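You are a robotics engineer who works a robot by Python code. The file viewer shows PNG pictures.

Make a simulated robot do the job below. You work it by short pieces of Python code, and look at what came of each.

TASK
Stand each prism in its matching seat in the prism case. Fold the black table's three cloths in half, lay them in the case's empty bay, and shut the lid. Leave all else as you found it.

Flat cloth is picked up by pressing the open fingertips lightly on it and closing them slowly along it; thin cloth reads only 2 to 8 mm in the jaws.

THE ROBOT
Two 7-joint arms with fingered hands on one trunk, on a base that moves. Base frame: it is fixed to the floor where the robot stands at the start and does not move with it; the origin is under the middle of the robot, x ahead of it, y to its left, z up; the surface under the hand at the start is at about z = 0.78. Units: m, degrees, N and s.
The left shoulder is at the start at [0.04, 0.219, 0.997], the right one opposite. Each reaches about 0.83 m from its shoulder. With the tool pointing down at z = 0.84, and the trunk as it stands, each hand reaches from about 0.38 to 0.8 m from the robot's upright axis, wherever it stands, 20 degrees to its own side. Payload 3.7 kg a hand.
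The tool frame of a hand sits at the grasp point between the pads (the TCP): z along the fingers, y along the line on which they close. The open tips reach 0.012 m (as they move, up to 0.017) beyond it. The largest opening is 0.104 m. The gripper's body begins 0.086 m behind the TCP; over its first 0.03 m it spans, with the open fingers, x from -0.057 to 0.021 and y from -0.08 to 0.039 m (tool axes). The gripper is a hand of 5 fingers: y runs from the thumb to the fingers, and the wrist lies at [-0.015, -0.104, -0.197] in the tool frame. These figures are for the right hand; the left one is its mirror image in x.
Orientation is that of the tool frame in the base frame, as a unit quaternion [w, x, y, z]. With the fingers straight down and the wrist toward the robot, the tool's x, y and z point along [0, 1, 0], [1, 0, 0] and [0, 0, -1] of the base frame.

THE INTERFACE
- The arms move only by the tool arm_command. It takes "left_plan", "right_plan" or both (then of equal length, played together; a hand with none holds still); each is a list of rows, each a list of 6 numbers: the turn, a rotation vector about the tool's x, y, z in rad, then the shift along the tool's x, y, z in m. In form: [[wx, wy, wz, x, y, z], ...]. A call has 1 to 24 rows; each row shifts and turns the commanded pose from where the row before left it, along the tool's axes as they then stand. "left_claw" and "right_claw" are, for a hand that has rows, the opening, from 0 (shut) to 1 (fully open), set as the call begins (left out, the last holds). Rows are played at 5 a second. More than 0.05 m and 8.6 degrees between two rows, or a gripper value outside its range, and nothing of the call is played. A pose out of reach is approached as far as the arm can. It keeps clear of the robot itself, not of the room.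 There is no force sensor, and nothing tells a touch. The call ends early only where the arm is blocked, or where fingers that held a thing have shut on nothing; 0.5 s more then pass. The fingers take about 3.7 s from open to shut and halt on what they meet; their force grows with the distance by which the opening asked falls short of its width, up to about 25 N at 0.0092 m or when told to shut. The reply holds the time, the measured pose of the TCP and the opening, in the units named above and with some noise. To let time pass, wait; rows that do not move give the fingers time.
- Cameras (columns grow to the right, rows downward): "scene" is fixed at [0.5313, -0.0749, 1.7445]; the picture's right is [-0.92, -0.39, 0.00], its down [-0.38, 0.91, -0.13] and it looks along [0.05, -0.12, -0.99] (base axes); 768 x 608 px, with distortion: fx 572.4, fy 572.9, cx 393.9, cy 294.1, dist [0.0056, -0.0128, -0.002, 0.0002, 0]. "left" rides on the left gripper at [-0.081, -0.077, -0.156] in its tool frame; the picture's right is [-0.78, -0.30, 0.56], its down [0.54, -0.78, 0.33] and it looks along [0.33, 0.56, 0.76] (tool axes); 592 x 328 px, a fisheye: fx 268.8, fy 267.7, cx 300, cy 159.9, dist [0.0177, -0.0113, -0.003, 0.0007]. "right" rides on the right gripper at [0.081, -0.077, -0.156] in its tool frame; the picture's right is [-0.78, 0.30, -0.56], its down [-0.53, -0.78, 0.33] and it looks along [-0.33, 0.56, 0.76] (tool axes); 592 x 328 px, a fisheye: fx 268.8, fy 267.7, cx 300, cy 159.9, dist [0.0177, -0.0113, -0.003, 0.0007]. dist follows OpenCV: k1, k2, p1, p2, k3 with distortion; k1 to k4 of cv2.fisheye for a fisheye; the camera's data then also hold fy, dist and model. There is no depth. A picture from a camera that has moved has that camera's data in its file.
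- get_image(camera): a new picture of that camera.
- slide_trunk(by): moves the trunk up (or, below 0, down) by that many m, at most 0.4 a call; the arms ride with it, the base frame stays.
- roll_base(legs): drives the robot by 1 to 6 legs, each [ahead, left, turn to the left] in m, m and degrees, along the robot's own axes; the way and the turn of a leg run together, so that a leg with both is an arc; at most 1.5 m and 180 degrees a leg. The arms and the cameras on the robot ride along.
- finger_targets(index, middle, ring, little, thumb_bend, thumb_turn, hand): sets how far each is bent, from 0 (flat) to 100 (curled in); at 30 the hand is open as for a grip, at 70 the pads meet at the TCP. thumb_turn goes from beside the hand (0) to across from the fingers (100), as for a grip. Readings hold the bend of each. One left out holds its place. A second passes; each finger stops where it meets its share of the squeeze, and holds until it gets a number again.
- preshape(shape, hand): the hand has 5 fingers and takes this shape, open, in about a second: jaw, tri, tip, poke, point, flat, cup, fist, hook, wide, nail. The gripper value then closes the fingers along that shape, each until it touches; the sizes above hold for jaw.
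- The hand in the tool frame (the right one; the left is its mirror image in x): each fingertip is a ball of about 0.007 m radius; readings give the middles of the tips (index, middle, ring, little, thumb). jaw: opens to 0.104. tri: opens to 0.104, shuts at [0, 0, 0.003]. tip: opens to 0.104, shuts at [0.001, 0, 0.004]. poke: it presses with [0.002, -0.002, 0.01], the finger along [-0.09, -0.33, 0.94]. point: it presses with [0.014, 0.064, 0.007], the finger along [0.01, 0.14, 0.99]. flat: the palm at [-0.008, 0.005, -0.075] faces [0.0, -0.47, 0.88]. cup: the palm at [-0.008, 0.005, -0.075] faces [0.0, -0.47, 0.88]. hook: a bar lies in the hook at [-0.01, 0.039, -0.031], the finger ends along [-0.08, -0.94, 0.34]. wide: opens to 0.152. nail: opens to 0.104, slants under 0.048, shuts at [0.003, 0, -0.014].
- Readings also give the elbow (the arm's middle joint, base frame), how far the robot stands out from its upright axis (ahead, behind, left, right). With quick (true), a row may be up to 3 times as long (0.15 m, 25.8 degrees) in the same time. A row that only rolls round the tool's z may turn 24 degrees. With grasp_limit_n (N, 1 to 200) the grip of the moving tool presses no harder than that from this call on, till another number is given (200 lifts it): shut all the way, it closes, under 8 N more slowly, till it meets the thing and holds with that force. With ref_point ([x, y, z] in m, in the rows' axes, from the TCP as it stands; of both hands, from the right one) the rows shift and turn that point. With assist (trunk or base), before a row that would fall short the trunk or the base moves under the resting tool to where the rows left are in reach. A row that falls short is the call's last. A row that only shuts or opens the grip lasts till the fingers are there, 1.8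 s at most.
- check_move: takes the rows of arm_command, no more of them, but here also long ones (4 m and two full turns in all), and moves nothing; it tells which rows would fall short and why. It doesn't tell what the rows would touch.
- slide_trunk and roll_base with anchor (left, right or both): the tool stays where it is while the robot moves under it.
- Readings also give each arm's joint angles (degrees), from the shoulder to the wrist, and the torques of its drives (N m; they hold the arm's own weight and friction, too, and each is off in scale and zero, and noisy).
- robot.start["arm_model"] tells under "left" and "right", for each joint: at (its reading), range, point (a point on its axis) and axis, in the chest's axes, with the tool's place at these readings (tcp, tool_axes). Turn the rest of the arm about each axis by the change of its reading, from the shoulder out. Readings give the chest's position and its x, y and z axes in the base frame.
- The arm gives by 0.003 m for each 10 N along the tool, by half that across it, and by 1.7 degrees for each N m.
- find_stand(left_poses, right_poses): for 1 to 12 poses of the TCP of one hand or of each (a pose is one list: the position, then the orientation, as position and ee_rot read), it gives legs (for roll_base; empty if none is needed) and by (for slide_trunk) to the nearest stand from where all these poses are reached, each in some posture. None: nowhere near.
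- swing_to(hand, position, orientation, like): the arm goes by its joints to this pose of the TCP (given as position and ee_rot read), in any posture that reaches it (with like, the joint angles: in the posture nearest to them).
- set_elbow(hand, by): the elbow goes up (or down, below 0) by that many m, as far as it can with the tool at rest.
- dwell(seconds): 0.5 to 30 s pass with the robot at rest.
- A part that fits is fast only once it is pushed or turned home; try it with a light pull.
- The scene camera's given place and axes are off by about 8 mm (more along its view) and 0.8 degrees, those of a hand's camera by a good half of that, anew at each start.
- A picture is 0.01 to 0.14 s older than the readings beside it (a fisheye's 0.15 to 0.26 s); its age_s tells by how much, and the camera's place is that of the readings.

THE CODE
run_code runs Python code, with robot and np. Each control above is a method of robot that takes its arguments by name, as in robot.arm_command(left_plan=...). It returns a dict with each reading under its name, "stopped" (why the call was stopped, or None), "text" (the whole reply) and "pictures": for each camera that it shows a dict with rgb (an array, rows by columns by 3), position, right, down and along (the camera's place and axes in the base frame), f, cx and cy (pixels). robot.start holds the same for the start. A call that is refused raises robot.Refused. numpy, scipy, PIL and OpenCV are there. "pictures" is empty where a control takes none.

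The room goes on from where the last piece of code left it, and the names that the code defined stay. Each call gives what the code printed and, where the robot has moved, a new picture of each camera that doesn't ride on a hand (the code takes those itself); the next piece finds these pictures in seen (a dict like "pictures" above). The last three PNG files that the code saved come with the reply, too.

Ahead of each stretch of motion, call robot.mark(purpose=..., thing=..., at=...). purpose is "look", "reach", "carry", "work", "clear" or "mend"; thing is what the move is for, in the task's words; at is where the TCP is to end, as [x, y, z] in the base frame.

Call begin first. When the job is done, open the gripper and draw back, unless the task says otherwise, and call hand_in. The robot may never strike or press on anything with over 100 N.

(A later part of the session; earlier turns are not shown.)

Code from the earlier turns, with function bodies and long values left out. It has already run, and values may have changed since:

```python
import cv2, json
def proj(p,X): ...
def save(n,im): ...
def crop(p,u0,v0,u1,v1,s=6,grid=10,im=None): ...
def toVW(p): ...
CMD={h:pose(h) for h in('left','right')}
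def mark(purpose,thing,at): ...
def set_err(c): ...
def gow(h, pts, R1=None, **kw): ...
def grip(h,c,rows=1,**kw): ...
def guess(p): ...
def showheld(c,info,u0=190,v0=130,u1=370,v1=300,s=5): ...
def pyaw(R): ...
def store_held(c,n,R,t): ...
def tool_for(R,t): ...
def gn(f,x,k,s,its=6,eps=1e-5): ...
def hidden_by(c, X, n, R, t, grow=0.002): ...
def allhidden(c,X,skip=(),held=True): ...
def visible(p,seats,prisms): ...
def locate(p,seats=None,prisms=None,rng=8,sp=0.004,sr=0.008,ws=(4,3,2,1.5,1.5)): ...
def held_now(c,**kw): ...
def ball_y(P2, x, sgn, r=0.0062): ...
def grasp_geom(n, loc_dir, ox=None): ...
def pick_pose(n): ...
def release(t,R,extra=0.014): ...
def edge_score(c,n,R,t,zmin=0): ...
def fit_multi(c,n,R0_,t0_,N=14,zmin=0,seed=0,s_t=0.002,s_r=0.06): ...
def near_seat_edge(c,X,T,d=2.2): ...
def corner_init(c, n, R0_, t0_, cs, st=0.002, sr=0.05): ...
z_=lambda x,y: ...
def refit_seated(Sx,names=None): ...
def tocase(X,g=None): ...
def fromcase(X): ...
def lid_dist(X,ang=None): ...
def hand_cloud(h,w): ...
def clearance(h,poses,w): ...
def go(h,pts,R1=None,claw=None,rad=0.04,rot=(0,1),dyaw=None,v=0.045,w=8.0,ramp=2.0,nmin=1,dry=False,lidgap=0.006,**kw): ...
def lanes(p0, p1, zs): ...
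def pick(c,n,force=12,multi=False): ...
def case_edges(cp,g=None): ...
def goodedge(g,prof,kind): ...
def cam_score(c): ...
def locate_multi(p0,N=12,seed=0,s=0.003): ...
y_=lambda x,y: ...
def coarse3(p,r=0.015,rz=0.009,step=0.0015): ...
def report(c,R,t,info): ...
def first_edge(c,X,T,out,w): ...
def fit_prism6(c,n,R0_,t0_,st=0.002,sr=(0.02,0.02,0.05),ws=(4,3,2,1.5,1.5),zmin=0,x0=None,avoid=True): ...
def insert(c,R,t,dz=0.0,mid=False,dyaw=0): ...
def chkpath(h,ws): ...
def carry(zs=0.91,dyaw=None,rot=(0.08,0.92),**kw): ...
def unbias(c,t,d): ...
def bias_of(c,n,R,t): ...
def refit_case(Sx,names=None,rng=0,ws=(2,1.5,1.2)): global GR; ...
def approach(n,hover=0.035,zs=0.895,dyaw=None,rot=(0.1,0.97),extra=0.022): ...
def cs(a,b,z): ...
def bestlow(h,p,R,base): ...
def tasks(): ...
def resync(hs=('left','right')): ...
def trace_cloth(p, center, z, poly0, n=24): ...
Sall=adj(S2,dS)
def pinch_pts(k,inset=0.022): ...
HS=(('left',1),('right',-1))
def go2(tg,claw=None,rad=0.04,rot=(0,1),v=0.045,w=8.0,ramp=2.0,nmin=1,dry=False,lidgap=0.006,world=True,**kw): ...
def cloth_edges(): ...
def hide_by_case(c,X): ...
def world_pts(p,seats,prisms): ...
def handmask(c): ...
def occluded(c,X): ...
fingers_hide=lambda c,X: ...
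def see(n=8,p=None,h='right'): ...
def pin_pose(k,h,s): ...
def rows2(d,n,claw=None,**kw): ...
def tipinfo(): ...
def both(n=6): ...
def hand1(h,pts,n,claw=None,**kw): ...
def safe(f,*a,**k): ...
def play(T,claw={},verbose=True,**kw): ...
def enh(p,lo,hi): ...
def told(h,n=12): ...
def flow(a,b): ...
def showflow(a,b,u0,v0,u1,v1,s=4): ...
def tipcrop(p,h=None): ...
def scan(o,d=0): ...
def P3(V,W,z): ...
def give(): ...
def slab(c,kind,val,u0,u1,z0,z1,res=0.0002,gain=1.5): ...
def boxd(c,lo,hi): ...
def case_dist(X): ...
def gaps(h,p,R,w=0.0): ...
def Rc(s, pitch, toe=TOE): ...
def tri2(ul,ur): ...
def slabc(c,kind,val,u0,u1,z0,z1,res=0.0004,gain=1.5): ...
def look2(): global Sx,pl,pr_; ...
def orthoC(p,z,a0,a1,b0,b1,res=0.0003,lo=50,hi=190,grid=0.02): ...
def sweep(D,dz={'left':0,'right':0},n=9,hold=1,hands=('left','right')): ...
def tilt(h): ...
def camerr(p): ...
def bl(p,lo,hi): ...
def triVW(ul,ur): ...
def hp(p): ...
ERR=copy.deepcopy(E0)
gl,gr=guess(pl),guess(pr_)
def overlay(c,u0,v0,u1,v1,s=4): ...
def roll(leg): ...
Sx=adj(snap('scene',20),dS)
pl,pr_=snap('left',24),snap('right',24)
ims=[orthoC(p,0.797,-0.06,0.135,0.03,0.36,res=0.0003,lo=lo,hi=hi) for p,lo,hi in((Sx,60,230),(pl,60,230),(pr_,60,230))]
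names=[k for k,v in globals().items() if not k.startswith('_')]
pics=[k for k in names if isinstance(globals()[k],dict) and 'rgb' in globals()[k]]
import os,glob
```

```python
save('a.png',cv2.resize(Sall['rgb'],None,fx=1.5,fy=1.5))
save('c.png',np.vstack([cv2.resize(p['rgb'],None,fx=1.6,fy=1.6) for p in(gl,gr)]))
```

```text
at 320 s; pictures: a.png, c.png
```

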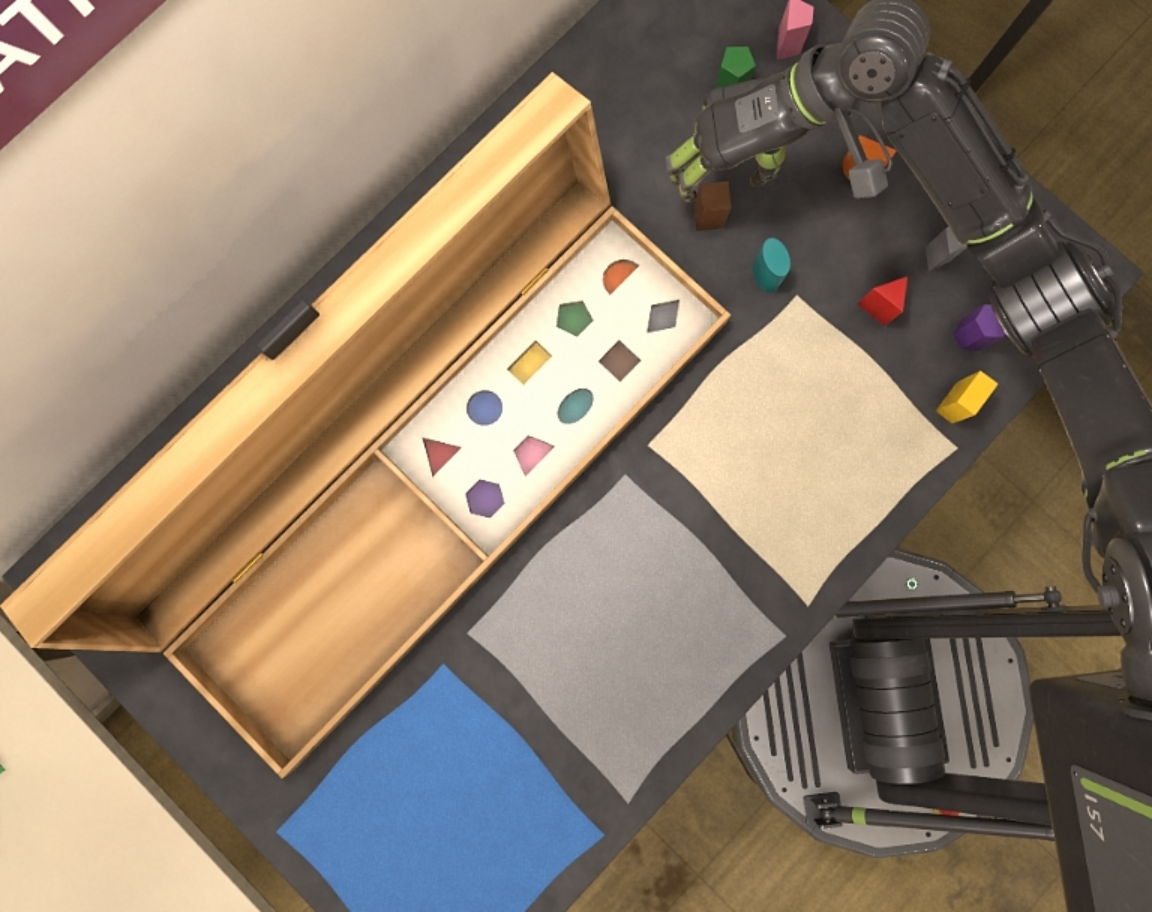

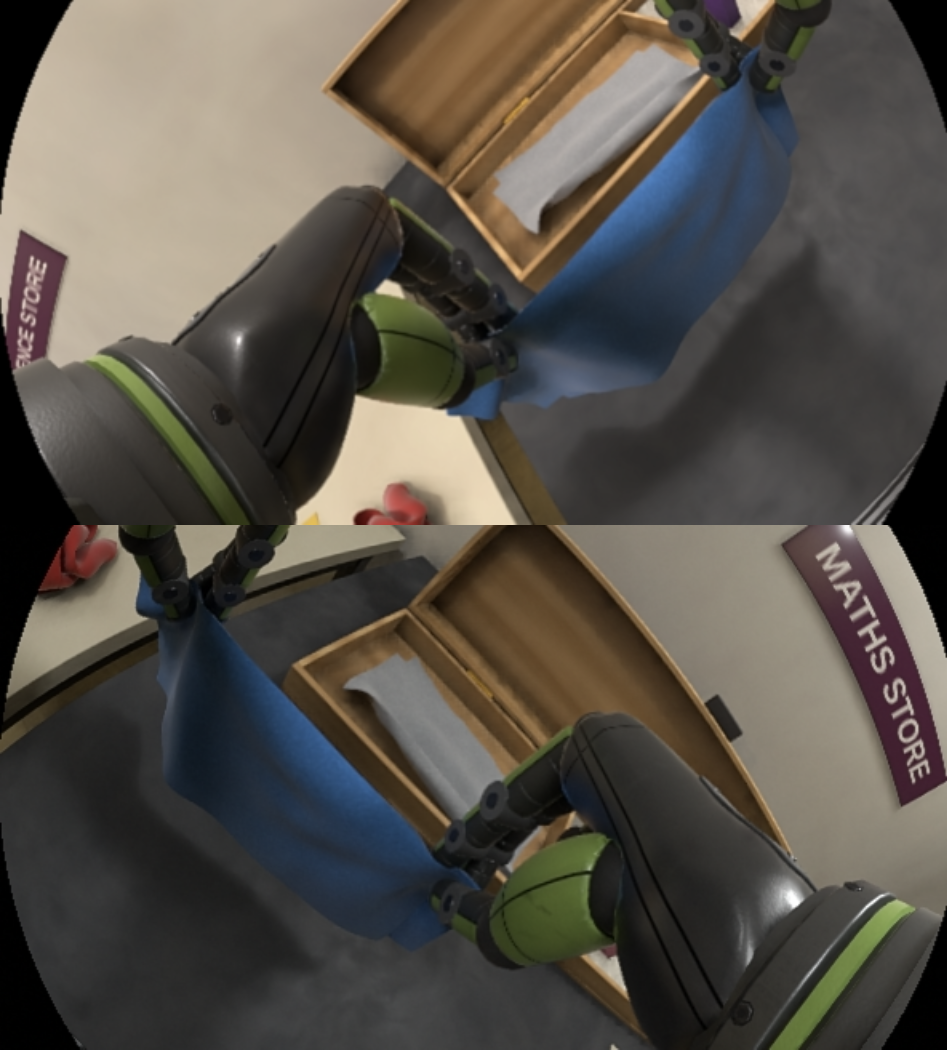

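```python
def back(p,uv,z):
    from scipy.optimize import least_squares
    r=least_squares(lambda x:(proj(p,np.array([[x[0],x[1],z]]))[0]-np.array(uv)),[0.5,0.0]); return np.array([r.x[0],r.x[1],z])
cb=[back(Sall,np.array(u)/1.5,0.775) for u in((649,445),(797,295),(958,448),(808,606))]
for i in range(4): print(np.round(toVW(cb[i]),3),np.linalg.norm(cb[i]-cb[(i+1)%4]))
save('a.png',orthoC(Sx,0.795,0.03,0.13,0.03,0.36,res=0.00025,lo=150,hi=255))
g=Sx['f32']; print(g.max())
save('c.png',orthoC(pl,0.795,0.0,0.13,0.03,0.2,res=0.00015,lo=150,hi=235))
```

```text
[ 0.558 -0.003] 0.24824600303406677
[ 0.554 -0.252] 0.25348622947028704
[ 0.301 -0.245] 0.2505473096210975
[0.306 0.006] 0.2522821737680203
255.0
at 320 s; pictures: a.png, c.png
```

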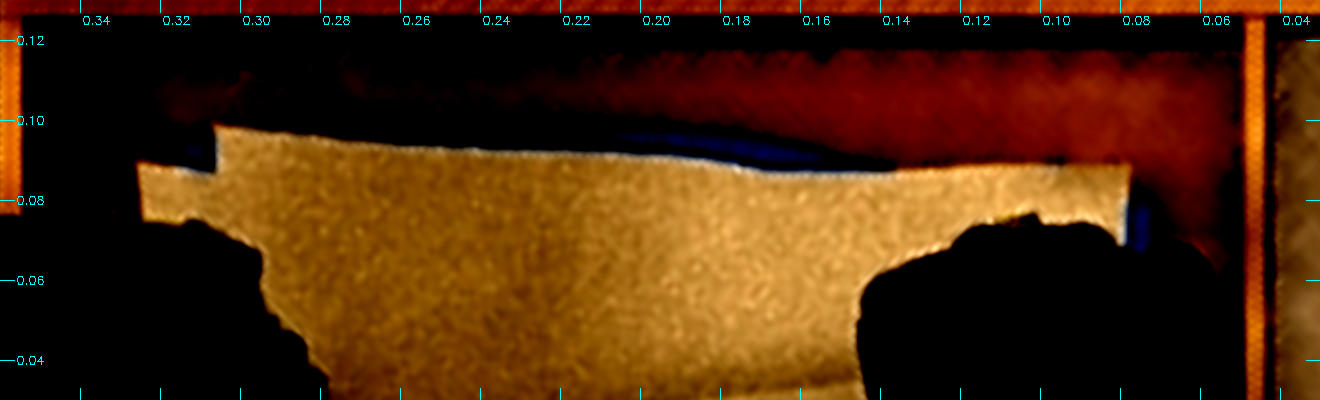

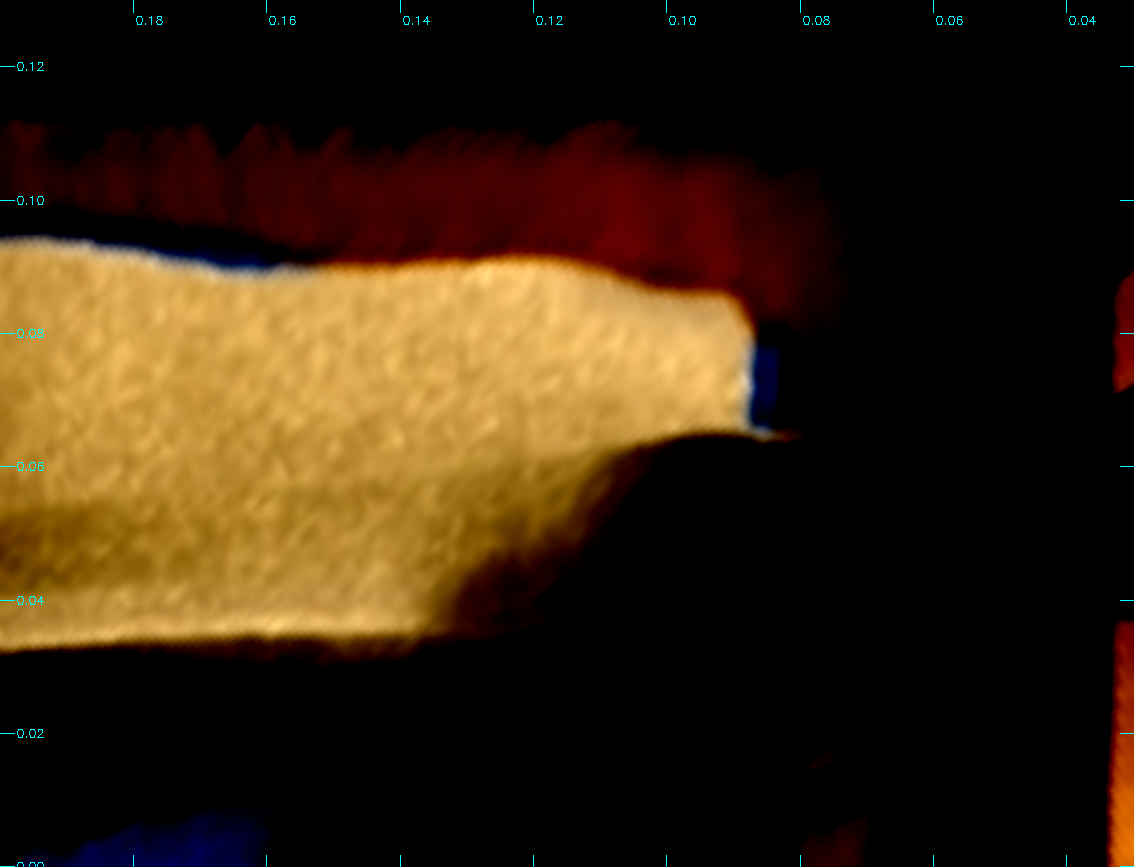

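```python
tg={'left':([cs(0.034,0.286,0.848),cs(0.046,0.286,0.855)],Rc(1,9)),'right':([cs(0.050,0.098,0.866),cs(0.088,0.101,0.877)],Rc(-1,12))}
T=go2(tg,dry=True,v=0.04,rad=0.03)
for h,s in HS: print(h,gaps(h,tg[h][0][-1],tg[h][1]), np.round(tocase(CMD[h][0]+ERR[h][0]),4))
```

```text
lid clearance mm 12 rows 5
every row is in reach
left {'front': 79, 'back': 70, 'left': 60, 'div': 217, 'prisms': 232, 'lid': 48} [0.019  0.2869 0.8323]
right {'front': 122, 'back': 60, 'left': 235, 'div': 70, 'prisms': 68, 'lid': 12} [0.0164 0.0987 0.8363]
at 320 s; pictures: scene
```

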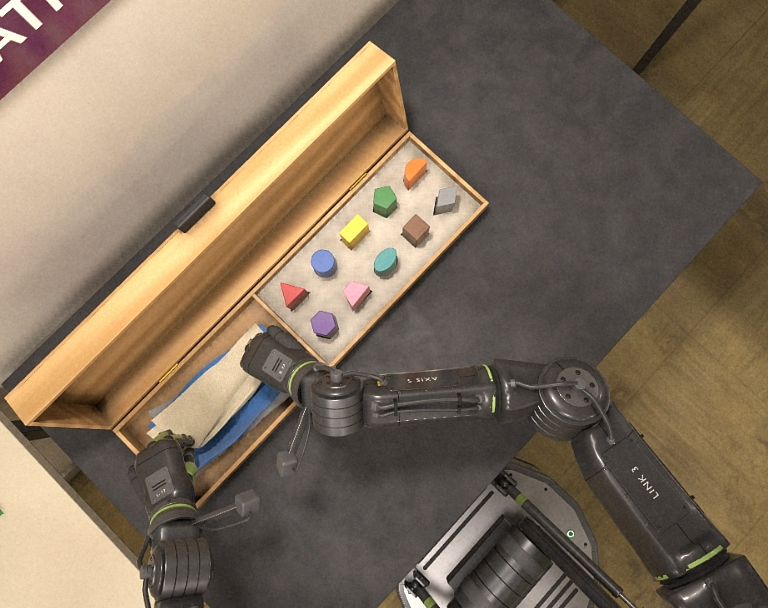

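```python
mark('mend','beige cloth',cs(0.088,0.101,0.877))
r=go2(tg,v=0.03,rad=0.03)
tipinfo(); look2()
save('a.png',crop(pl,290,0,540,200,s=4.5,im=bl(pl,40,230)))
save('c.png',orthoC(Sx,0.797,-0.06,0.135,0.03,0.36,res=0.0003,lo=60,hi=230))
```

```text
lid clearance mm 12 rows 5
left rows 5 at [0.8157 0.1456 0.8629] off mm [-0.5 -1.3  0. ] deg [-0.2 -0.1 -0.3] open 0.0 t 321.6
right rows 5 at [ 0.7828 -0.0366  0.8836] off mm [0.3 3.4 0.9] deg [-0.4 -0.3  0.3] open 0.0 t 321.6
left [89.0, 26.6, -98.5, 65.4, 64.0, -41.8, 37.4] elbow V,W,z [0.326 0.648] 1.0859
right [77.3, 7.6, -66.5, 46.7, 44.5, -51.0, 24.6] elbow V,W,z [0.35  0.062] 1.0322
left open 0.0 [[-0.0102, 0.0048, 0.0049], [0.0063, 0.0058, 0.0051], [-0.0006, -0.0082, 0.0044]] off [-0.5 -1.3  0. ]
right open 0.0 [[0.0085, -0.0014, 0.0026], [-0.0096, 0.008, 0.0048], [-0.0015, -0.0035, 0.002]] off [0.3 3.4 0.9]
at 322 s; pictures: scene, b.png, a.png, c.png
```

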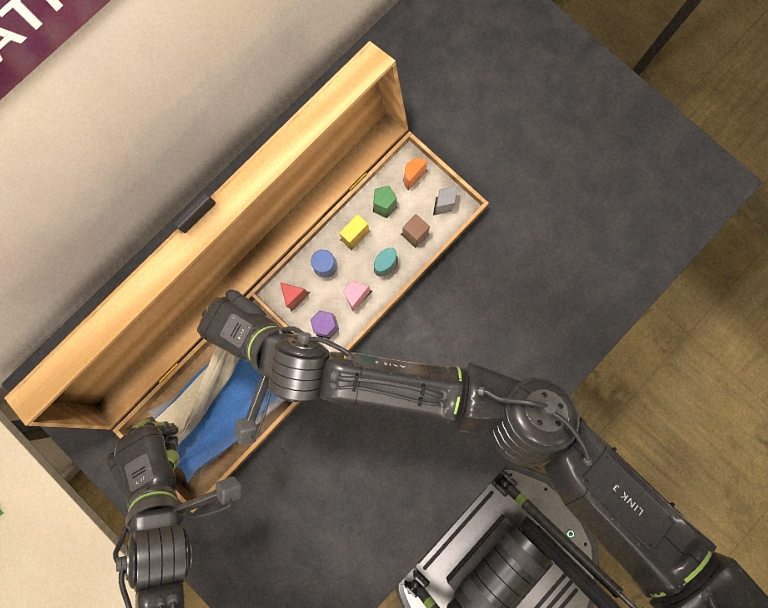

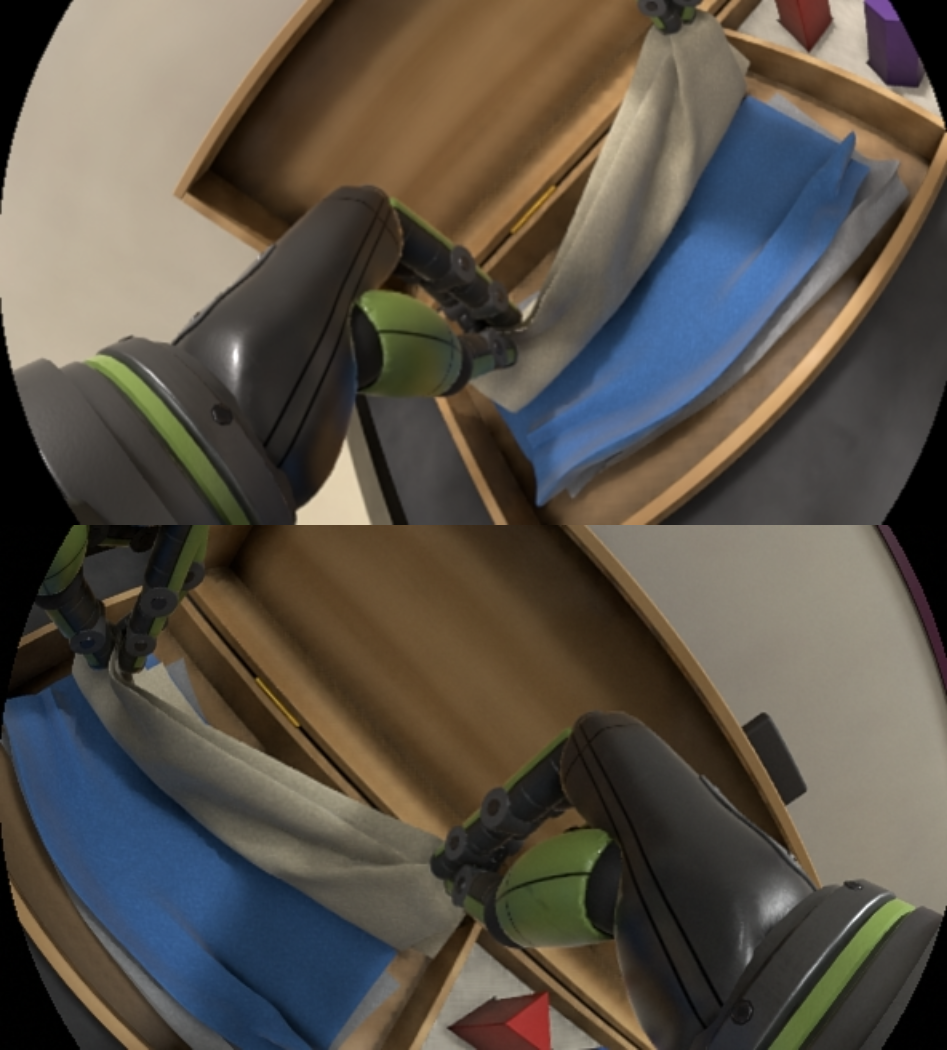

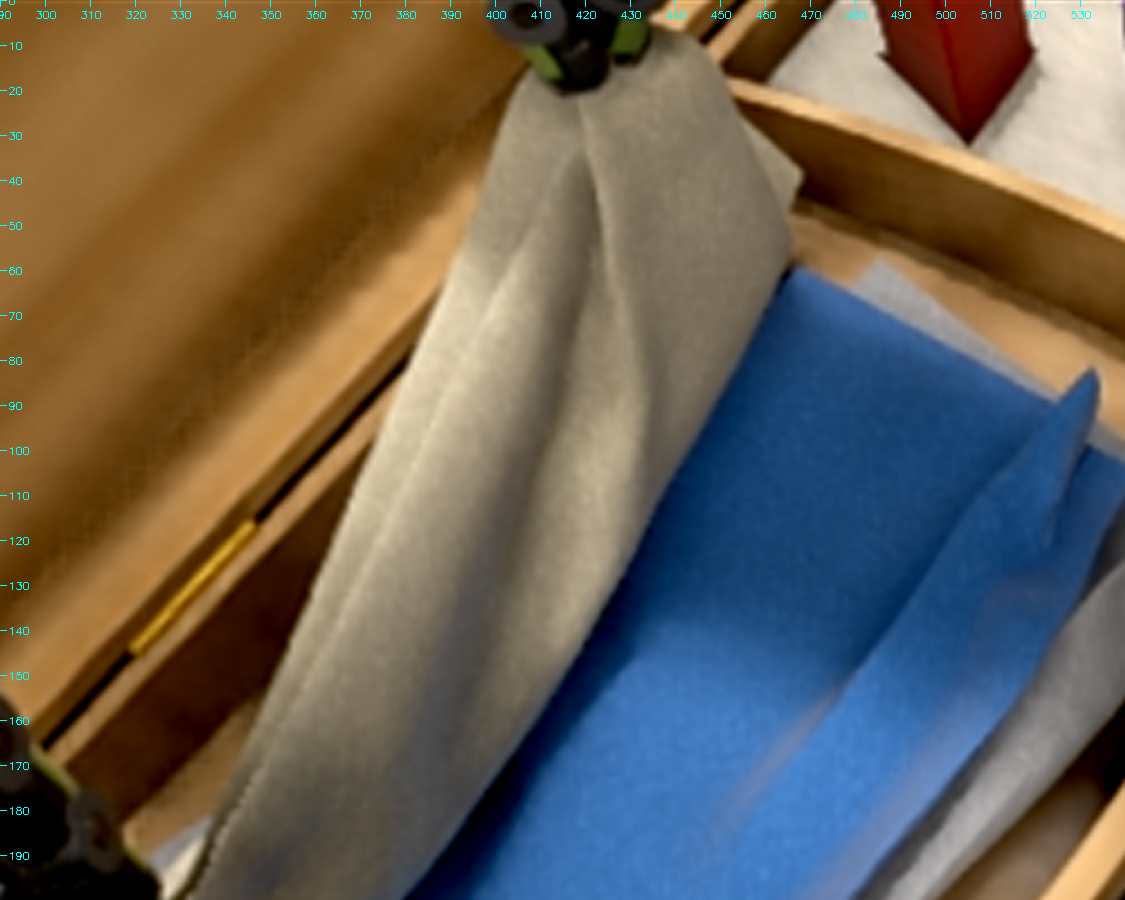

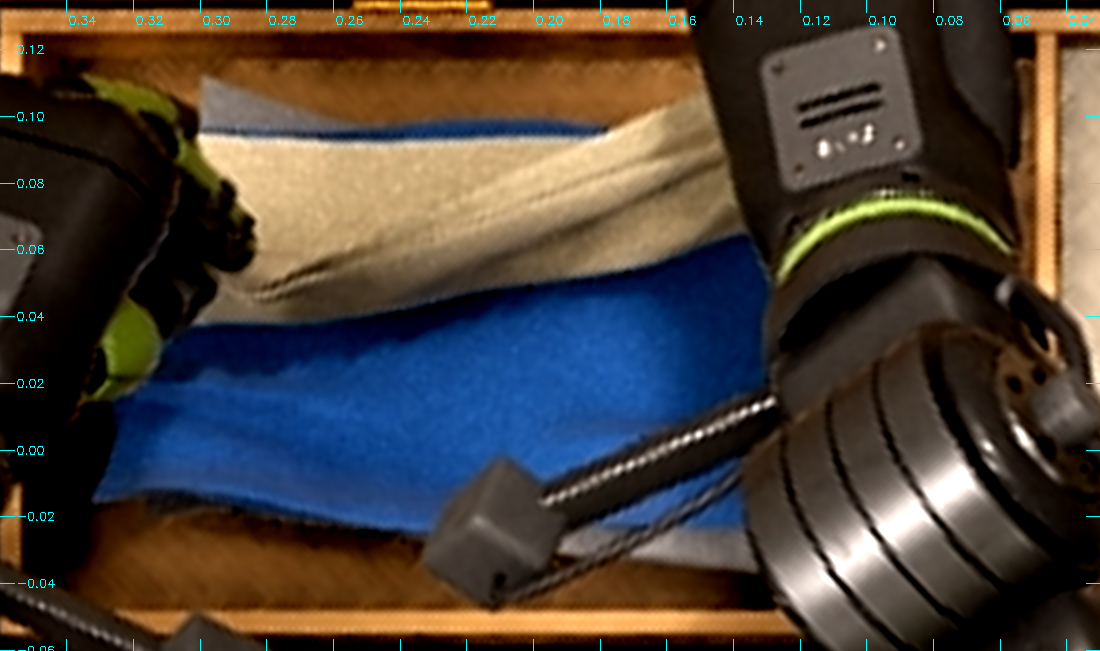

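```python
save('d.png',crop(pr_,210,170,330,300,s=7,im=bl(pr_,30,180)))
save('a.png',crop(pl,420,0,510,80,s=11,im=bl(pl,40,200)))
```

```text
at 322 s; pictures: d.png, a.png
```

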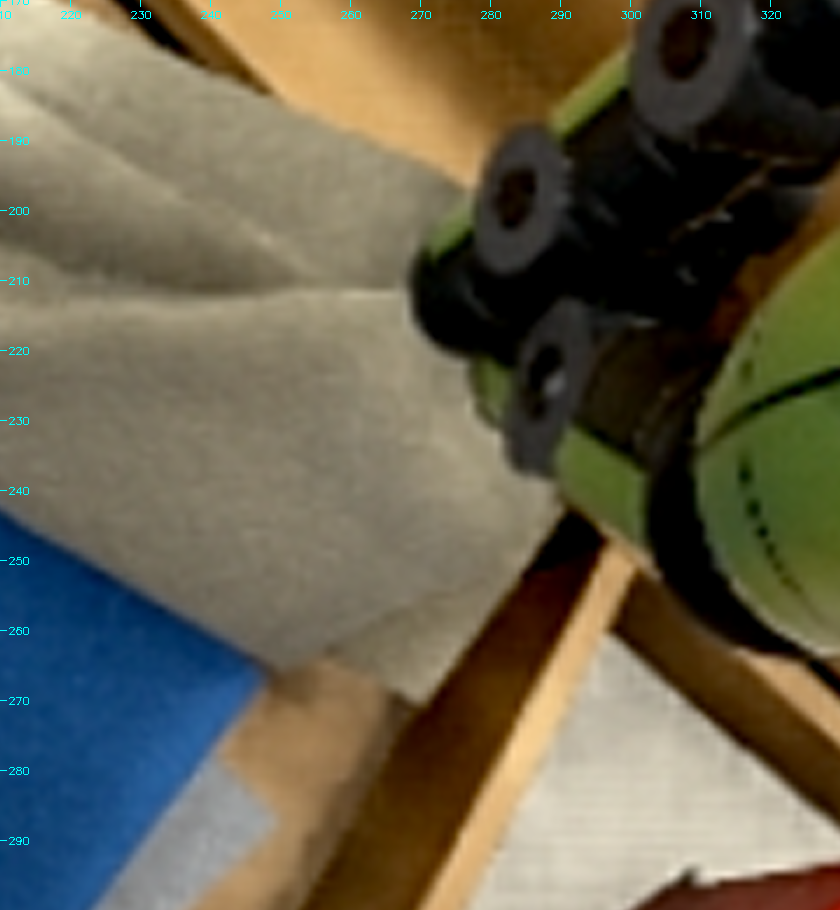

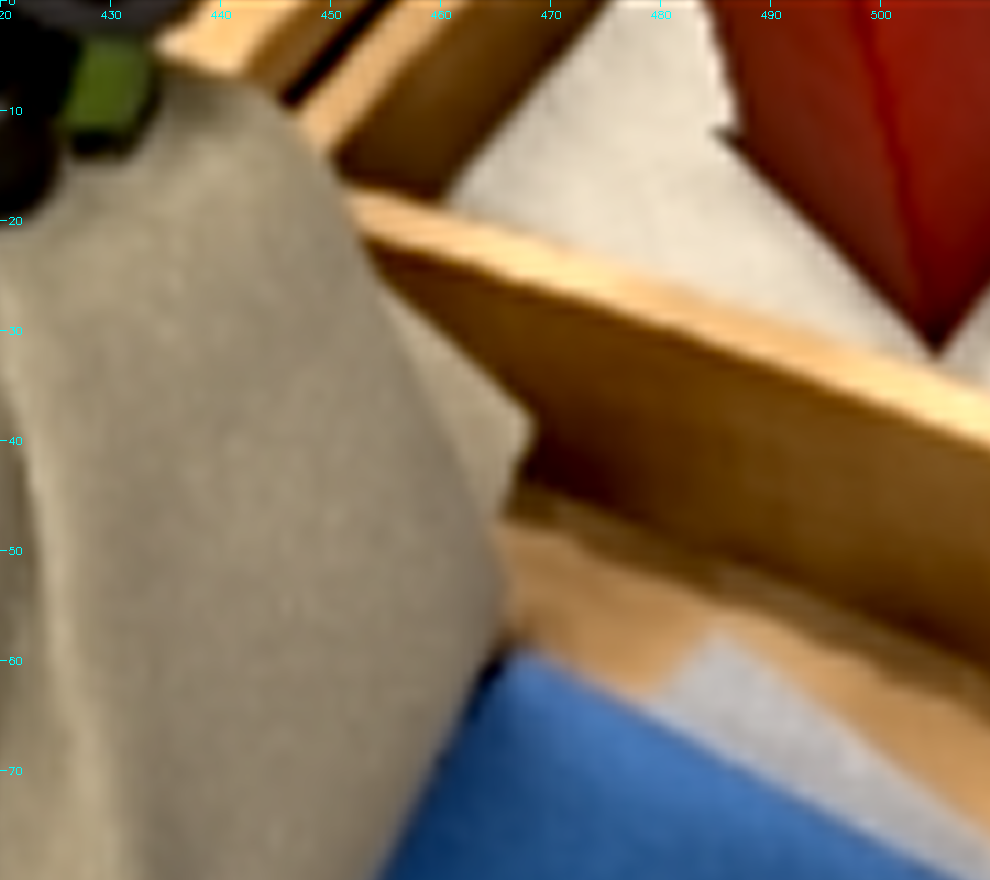

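```python
ERRk={h:(ERR[h][0].copy(),ERR[h][1].copy()) for h in ERR}
cl=see(p=pl,h='left'); cr=see(p=pr_,h='right')
print({h:np.round(ERR[h][0]*1e3,1) for h in ERR})
print('top corner',tri2((468.7,38),(270.5,270.5)))
print('bottom belly',tri2((466,56),(249,266)))
print('blue',tri2((466,59),(247.5,266.5)))
print('grey corner',tri2((485.5,57),(249.5,287)))
ERR.update(ERRk)
```

```text
left scores [0.81 0.81 0.81 0.81 0.72] (240, 244, 258, 0.22)
err mm [-2.4 -1.6 -7.9] deg [-0.56  0.61 -0.47]
right scores [0.7 0.7 0.7 0.7 0.6] (176, 184, 207, 0.31)
err mm [ 1.  -1.  -4.7] deg [-0.2   1.12 -0.92]
{'right': array([ 1. , -1. , -4.7]), 'left': array([-2.4, -1.6, -7.9])}
top corner (array([0.0863, 0.0572, 0.8019]), np.float64(0.5))
bottom belly (array([0.0799, 0.0751, 0.7936]), np.float64(0.7))
blue (array([0.082 , 0.0738, 0.7869]), np.float64(1.4))
grey corner (array([0.0664, 0.0598, 0.7849]), np.float64(0.4))
at 322 s; pictures: none, as the robot has not moved
```

```python
tg={'left':([cs(0.045,0.286,0.851),cs(0.036,0.286,0.846),cs(0.025,0.286,0.838),cs(0.014,0.286,0.827)],Rc(1,9)),
    'right':([cs(0.087,0.102,0.861),cs(0.066,0.100,0.856),cs(0.045,0.098,0.845),cs(0.027,0.097,0.832),cs(0.014,0.097,0.825)],Rc(-1,9))}
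for h,s in HS: print(h,gaps(h,tg[h][0][-1],tg[h][1],0.025))
mark('work','beige cloth',cs(0.014,0.097,0.825))
r=go2(tg,v=0.016,rad=0.01)
tipinfo(); look2()
save('a.png',crop(pl,290,0,540,200,s=4.5,im=bl(pl,40,230)))
save('c.png',orthoC(Sx,0.797,-0.06,0.135,0.03,0.36,res=0.0003,lo=60,hi=230))
```

```text
left {'front': 33, 'back': 69, 'left': 48, 'div': 208, 'prisms': 227, 'lid': 67}
right {'front': 32, 'back': 68, 'left': 221, 'div': 36, 'prisms': 31, 'lid': 67}
lid clearance mm 11 rows 8
left rows 8 at [0.7861 0.1577 0.8343] off mm [-0.4 -1.2 -0.6] deg [ 0.2  0.1 -0.2] open 0.0 t 323.6
right rows 8 at [ 0.7124 -0.0131  0.8316] off mm [-0.   2.9  0.9] deg [-0.3 -0.1  0.1] open 0.0 t 323.6
left [86.6, 30.7, -99.5, 75.2, 54.9, -42.8, 47.1] elbow V,W,z [0.316 0.669] 1.0741
right [69.0, 18.2, -69.8, 71.6, 37.6, -58.5, 39.1] elbow V,W,z [0.328 0.004] 0.9909
left open 0.0 [[-0.0097, 0.0046, 0.0047], [0.0063, 0.0058, 0.0051], [-0.0006, -0.0082, 0.0044]] off [-0.4 -1.2 -0.6]
right open 0.0 [[0.0085, -0.0014, 0.0026], [-0.0096, 0.008, 0.0048], [-0.0015, -0.0035, 0.002]] off [-0.   2.9  0.9]
at 324 s; pictures: scene, b.png, a.png, c.png
```

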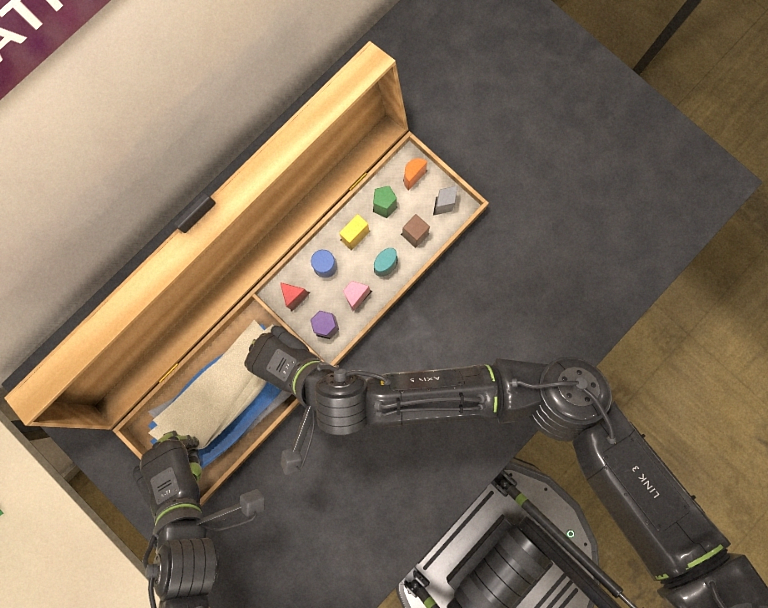

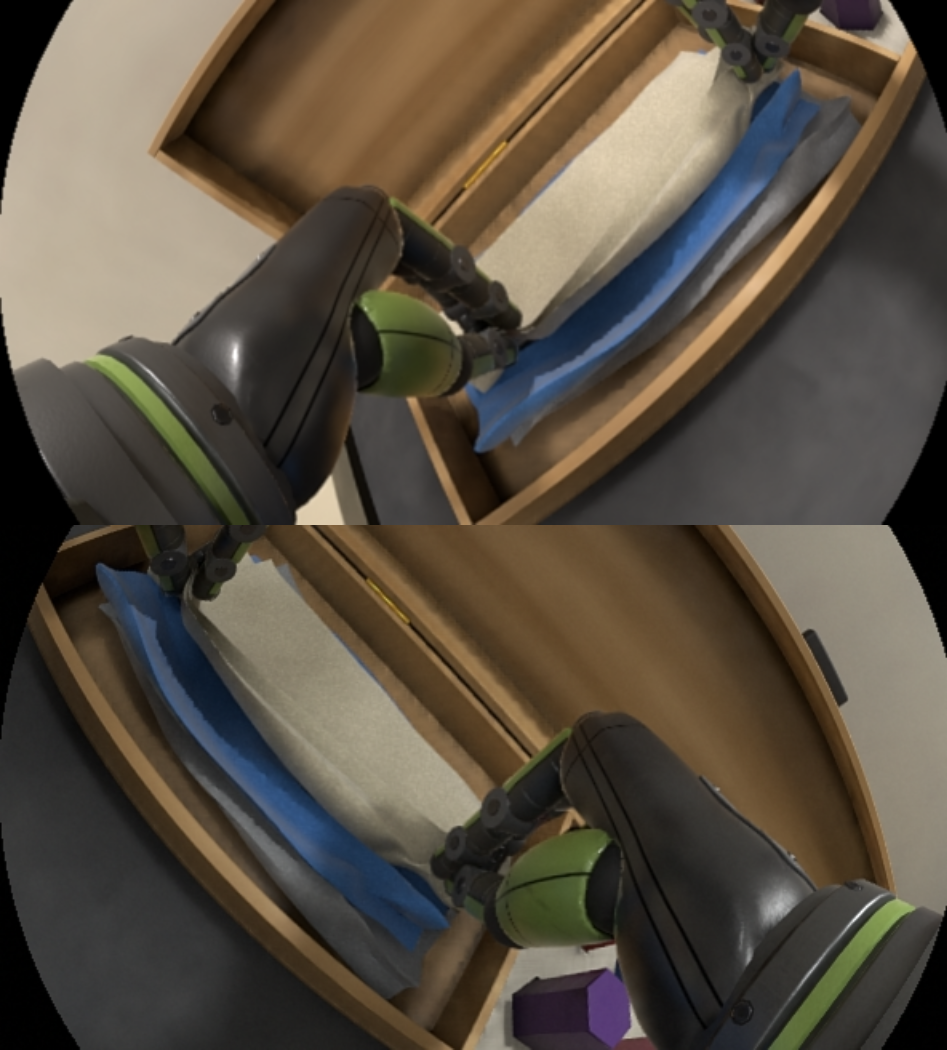

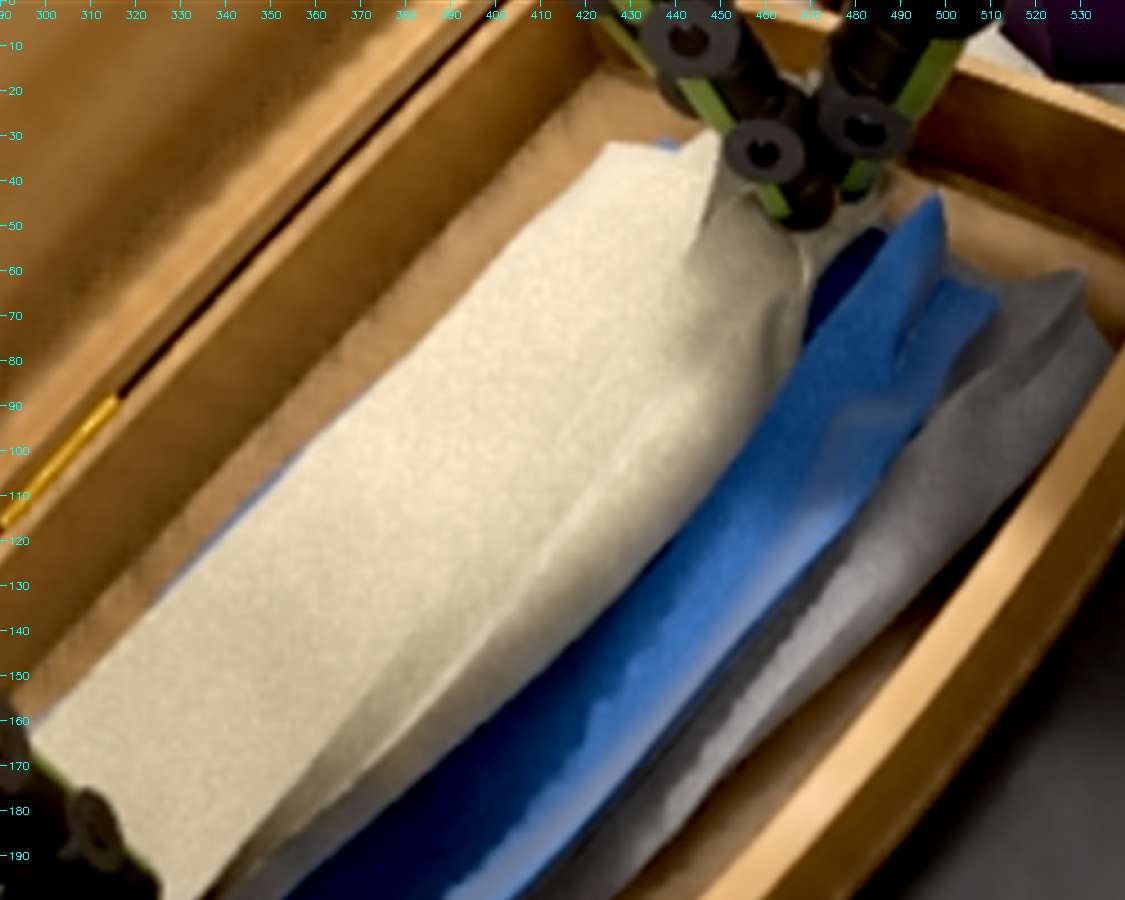

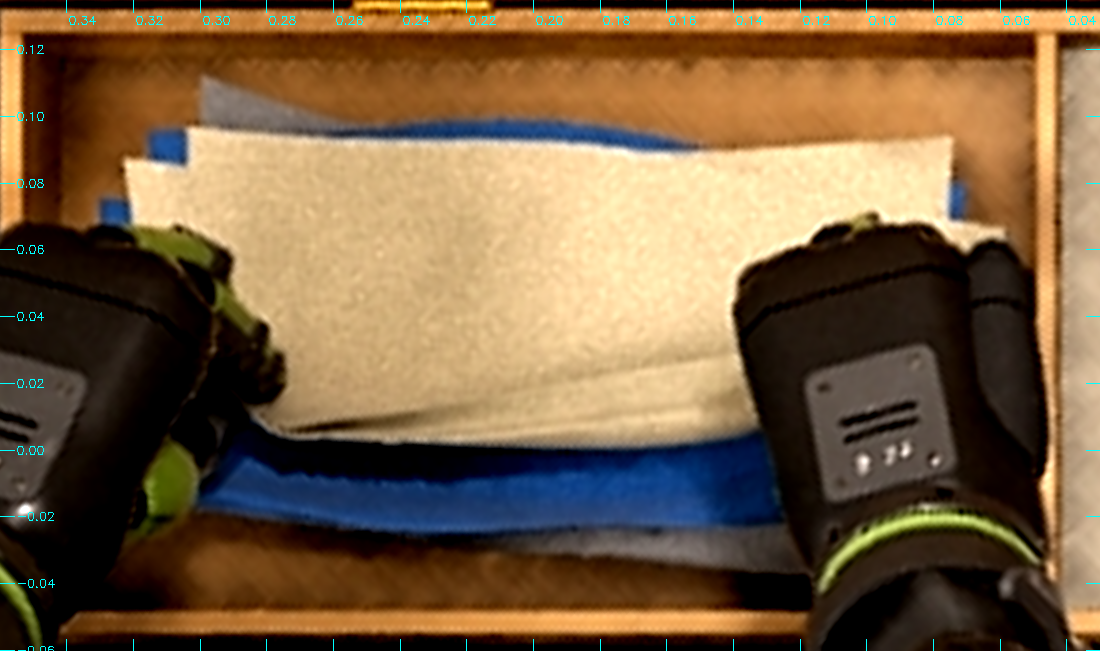

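```python
up={'left':([cs(0.030,0.286,0.843),cs(0.043,0.286,0.852)],Rc(1,9)),'right':([cs(0.046,0.100,0.862),cs(0.089,0.103,0.874)],Rc(-1,12))}
mark('mend','beige cloth',cs(0.089,0.103,0.874))
r=go2(up,v=0.03,rad=0.03)
look2(); save('a.png',crop(pl,290,0,540,200,s=4.5,im=bl(pl,40,230)))
save('d.png',crop(pr_,210,170,330,300,s=7,im=bl(pr_,30,180)))
```

```text
lid clearance mm 10 rows 6
left rows 6 at [0.8125 0.1468 0.86  ] off mm [-0.9 -1.3  0.1] deg [ 0.2  0.1 -0.3] open 0.0 t 325.3
right rows 6 at [ 0.7847 -0.0351  0.881 ] off mm [0.5 3.4 1.3] deg [-0.2 -0.2 -0.1] open 0.0 t 325.3
left [88.3, 26.9, -97.6, 66.1, 62.9, -42.7, 37.7] elbow V,W,z [0.326 0.649] 1.0831
right [77.2, 6.8, -66.4, 45.5, 44.1, -50.7, 24.8] elbow V,W,z [0.35  0.066] 1.0319
at 325 s; pictures: scene, b.png, a.png, d.png
```

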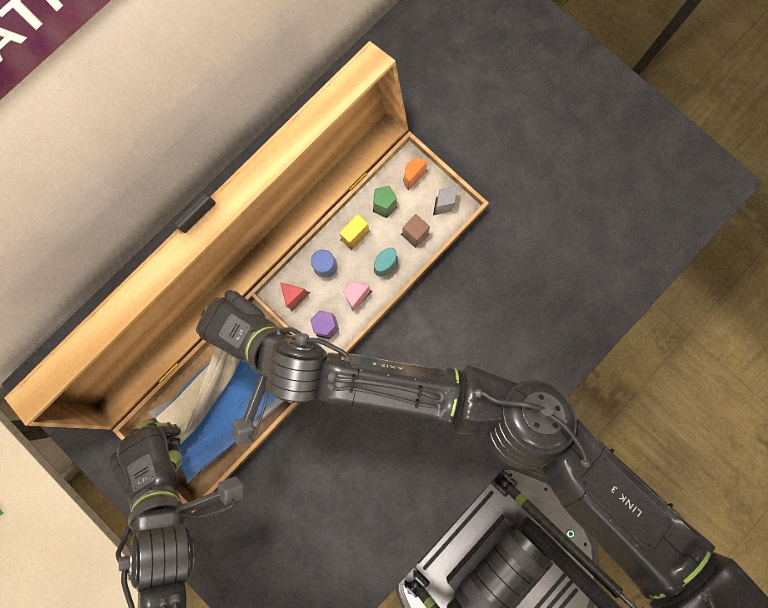

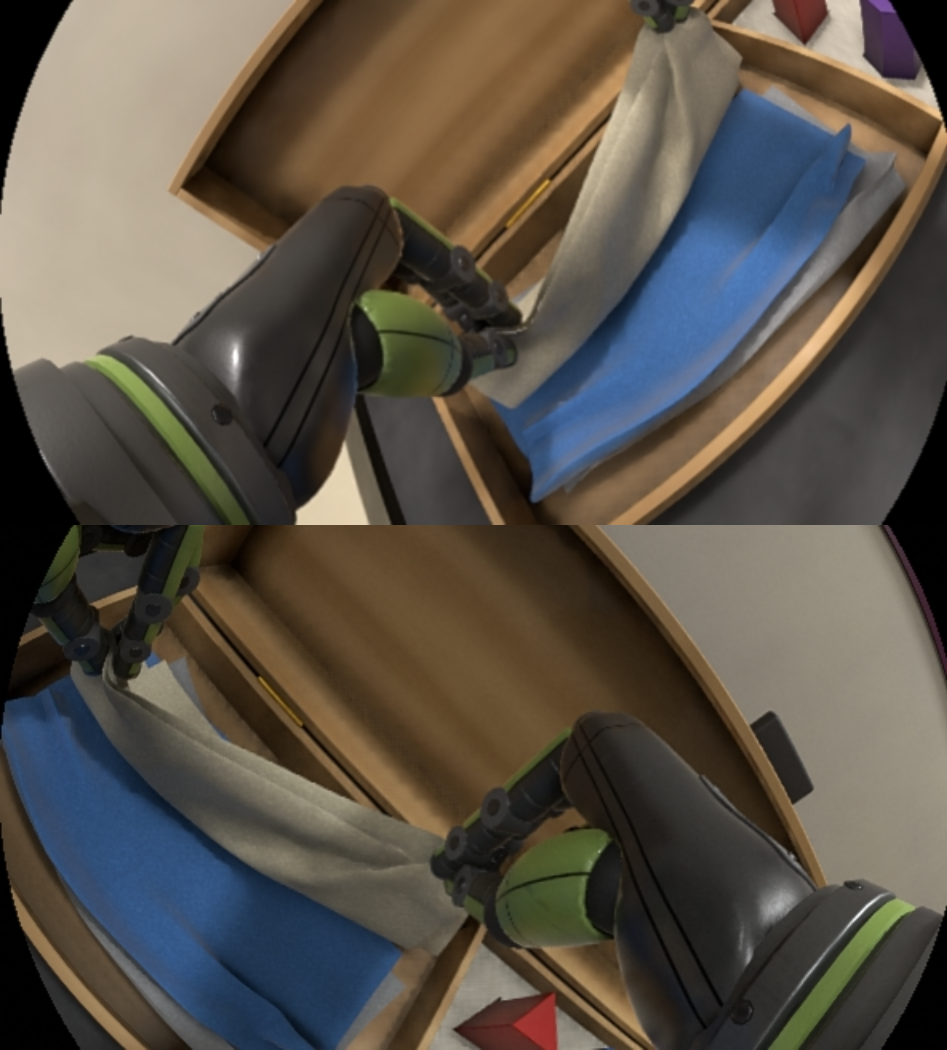

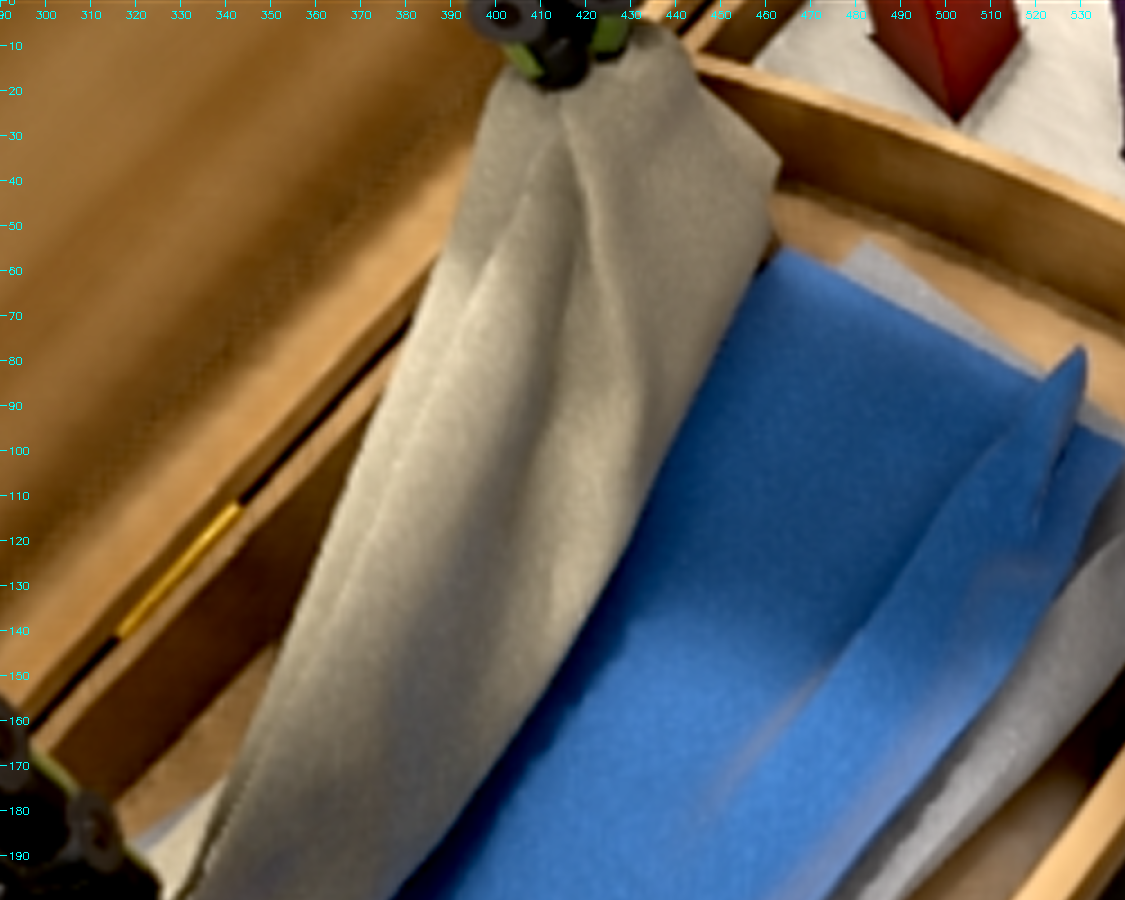

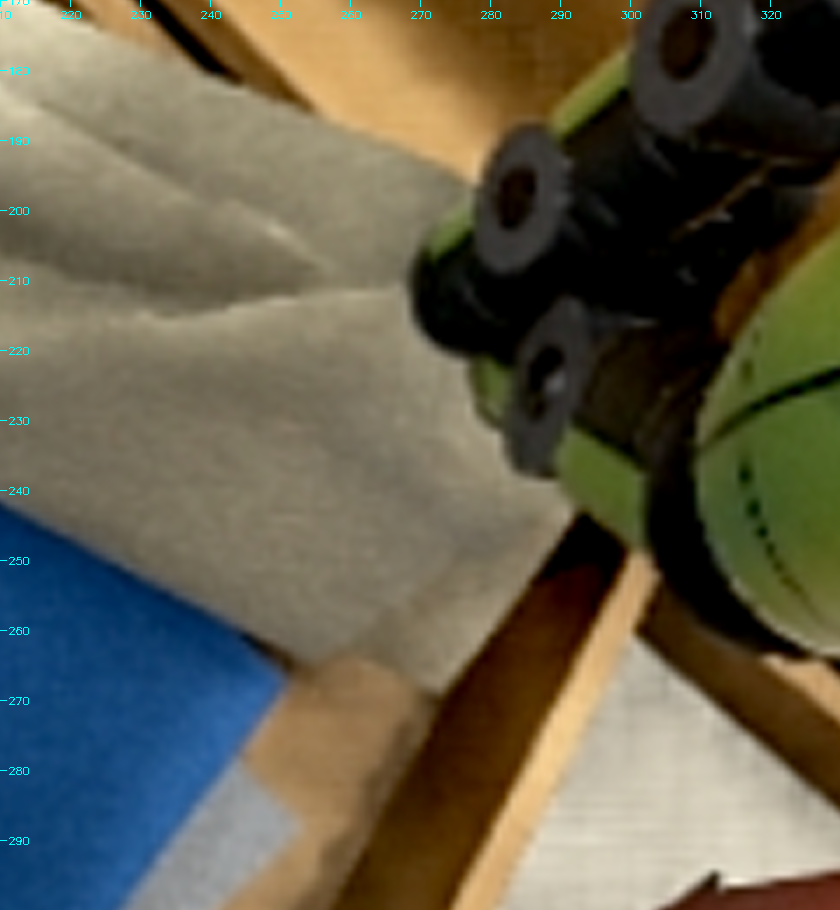

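```python
tg={'left':([cs(0.042,0.286,0.848),cs(0.034,0.286,0.843),cs(0.025,0.286,0.836),cs(0.016,0.286,0.828)],Rc(1,9)),
    'right':([cs(0.089,0.103,0.859),cs(0.074,0.101,0.854),cs(0.056,0.099,0.843),cs(0.039,0.098,0.828)],Rc(-1,9))}
mark('work','beige cloth',cs(0.039,0.098,0.828))
r=go2(tg,v=0.014,rad=0.01)
tipinfo(); look2()
save('a.png',crop(pl,290,0,540,200,s=4.5,im=bl(pl,40,230)))
save('c.png',orthoC(Sx,0.797,-0.06,0.135,0.03,0.36,res=0.0003,lo=60,hi=230))
```

```text
lid clearance mm 9 rows 8
left rows 8 at [0.7879 0.1574 0.8355] off mm [-0.4 -0.8 -0.4] deg [ 0.2  0.1 -0.2] open 0.0 t 327.2
right rows 8 at [ 0.7366 -0.0208  0.8341] off mm [0.6 3.6 0.4] deg [-0.1 -0.   0.2] open 0.0 t 327.2
left [87.4, 30.4, -100.4, 74.7, 55.8, -42.3, 46.9] elbow V,W,z [0.317 0.668] 1.0769
right [71.0, 14.6, -69.3, 62.4, 40.6, -55.2, 34.3] elbow V,W,z [0.336 0.024] 0.999
left open 0.0 [[-0.0101, 0.0058, 0.0052], [0.0063, 0.0058, 0.0051], [-0.0006, -0.0082, 0.0044]] off [-0.4 -0.8 -0.4]
right open 0.0 [[0.0085, -0.0014, 0.0026], [-0.0096, 0.008, 0.0048], [-0.0015, -0.0035, 0.002]] off [0.6 3.6 0.4]
at 327 s; pictures: scene, b.png, a.png, c.png
```

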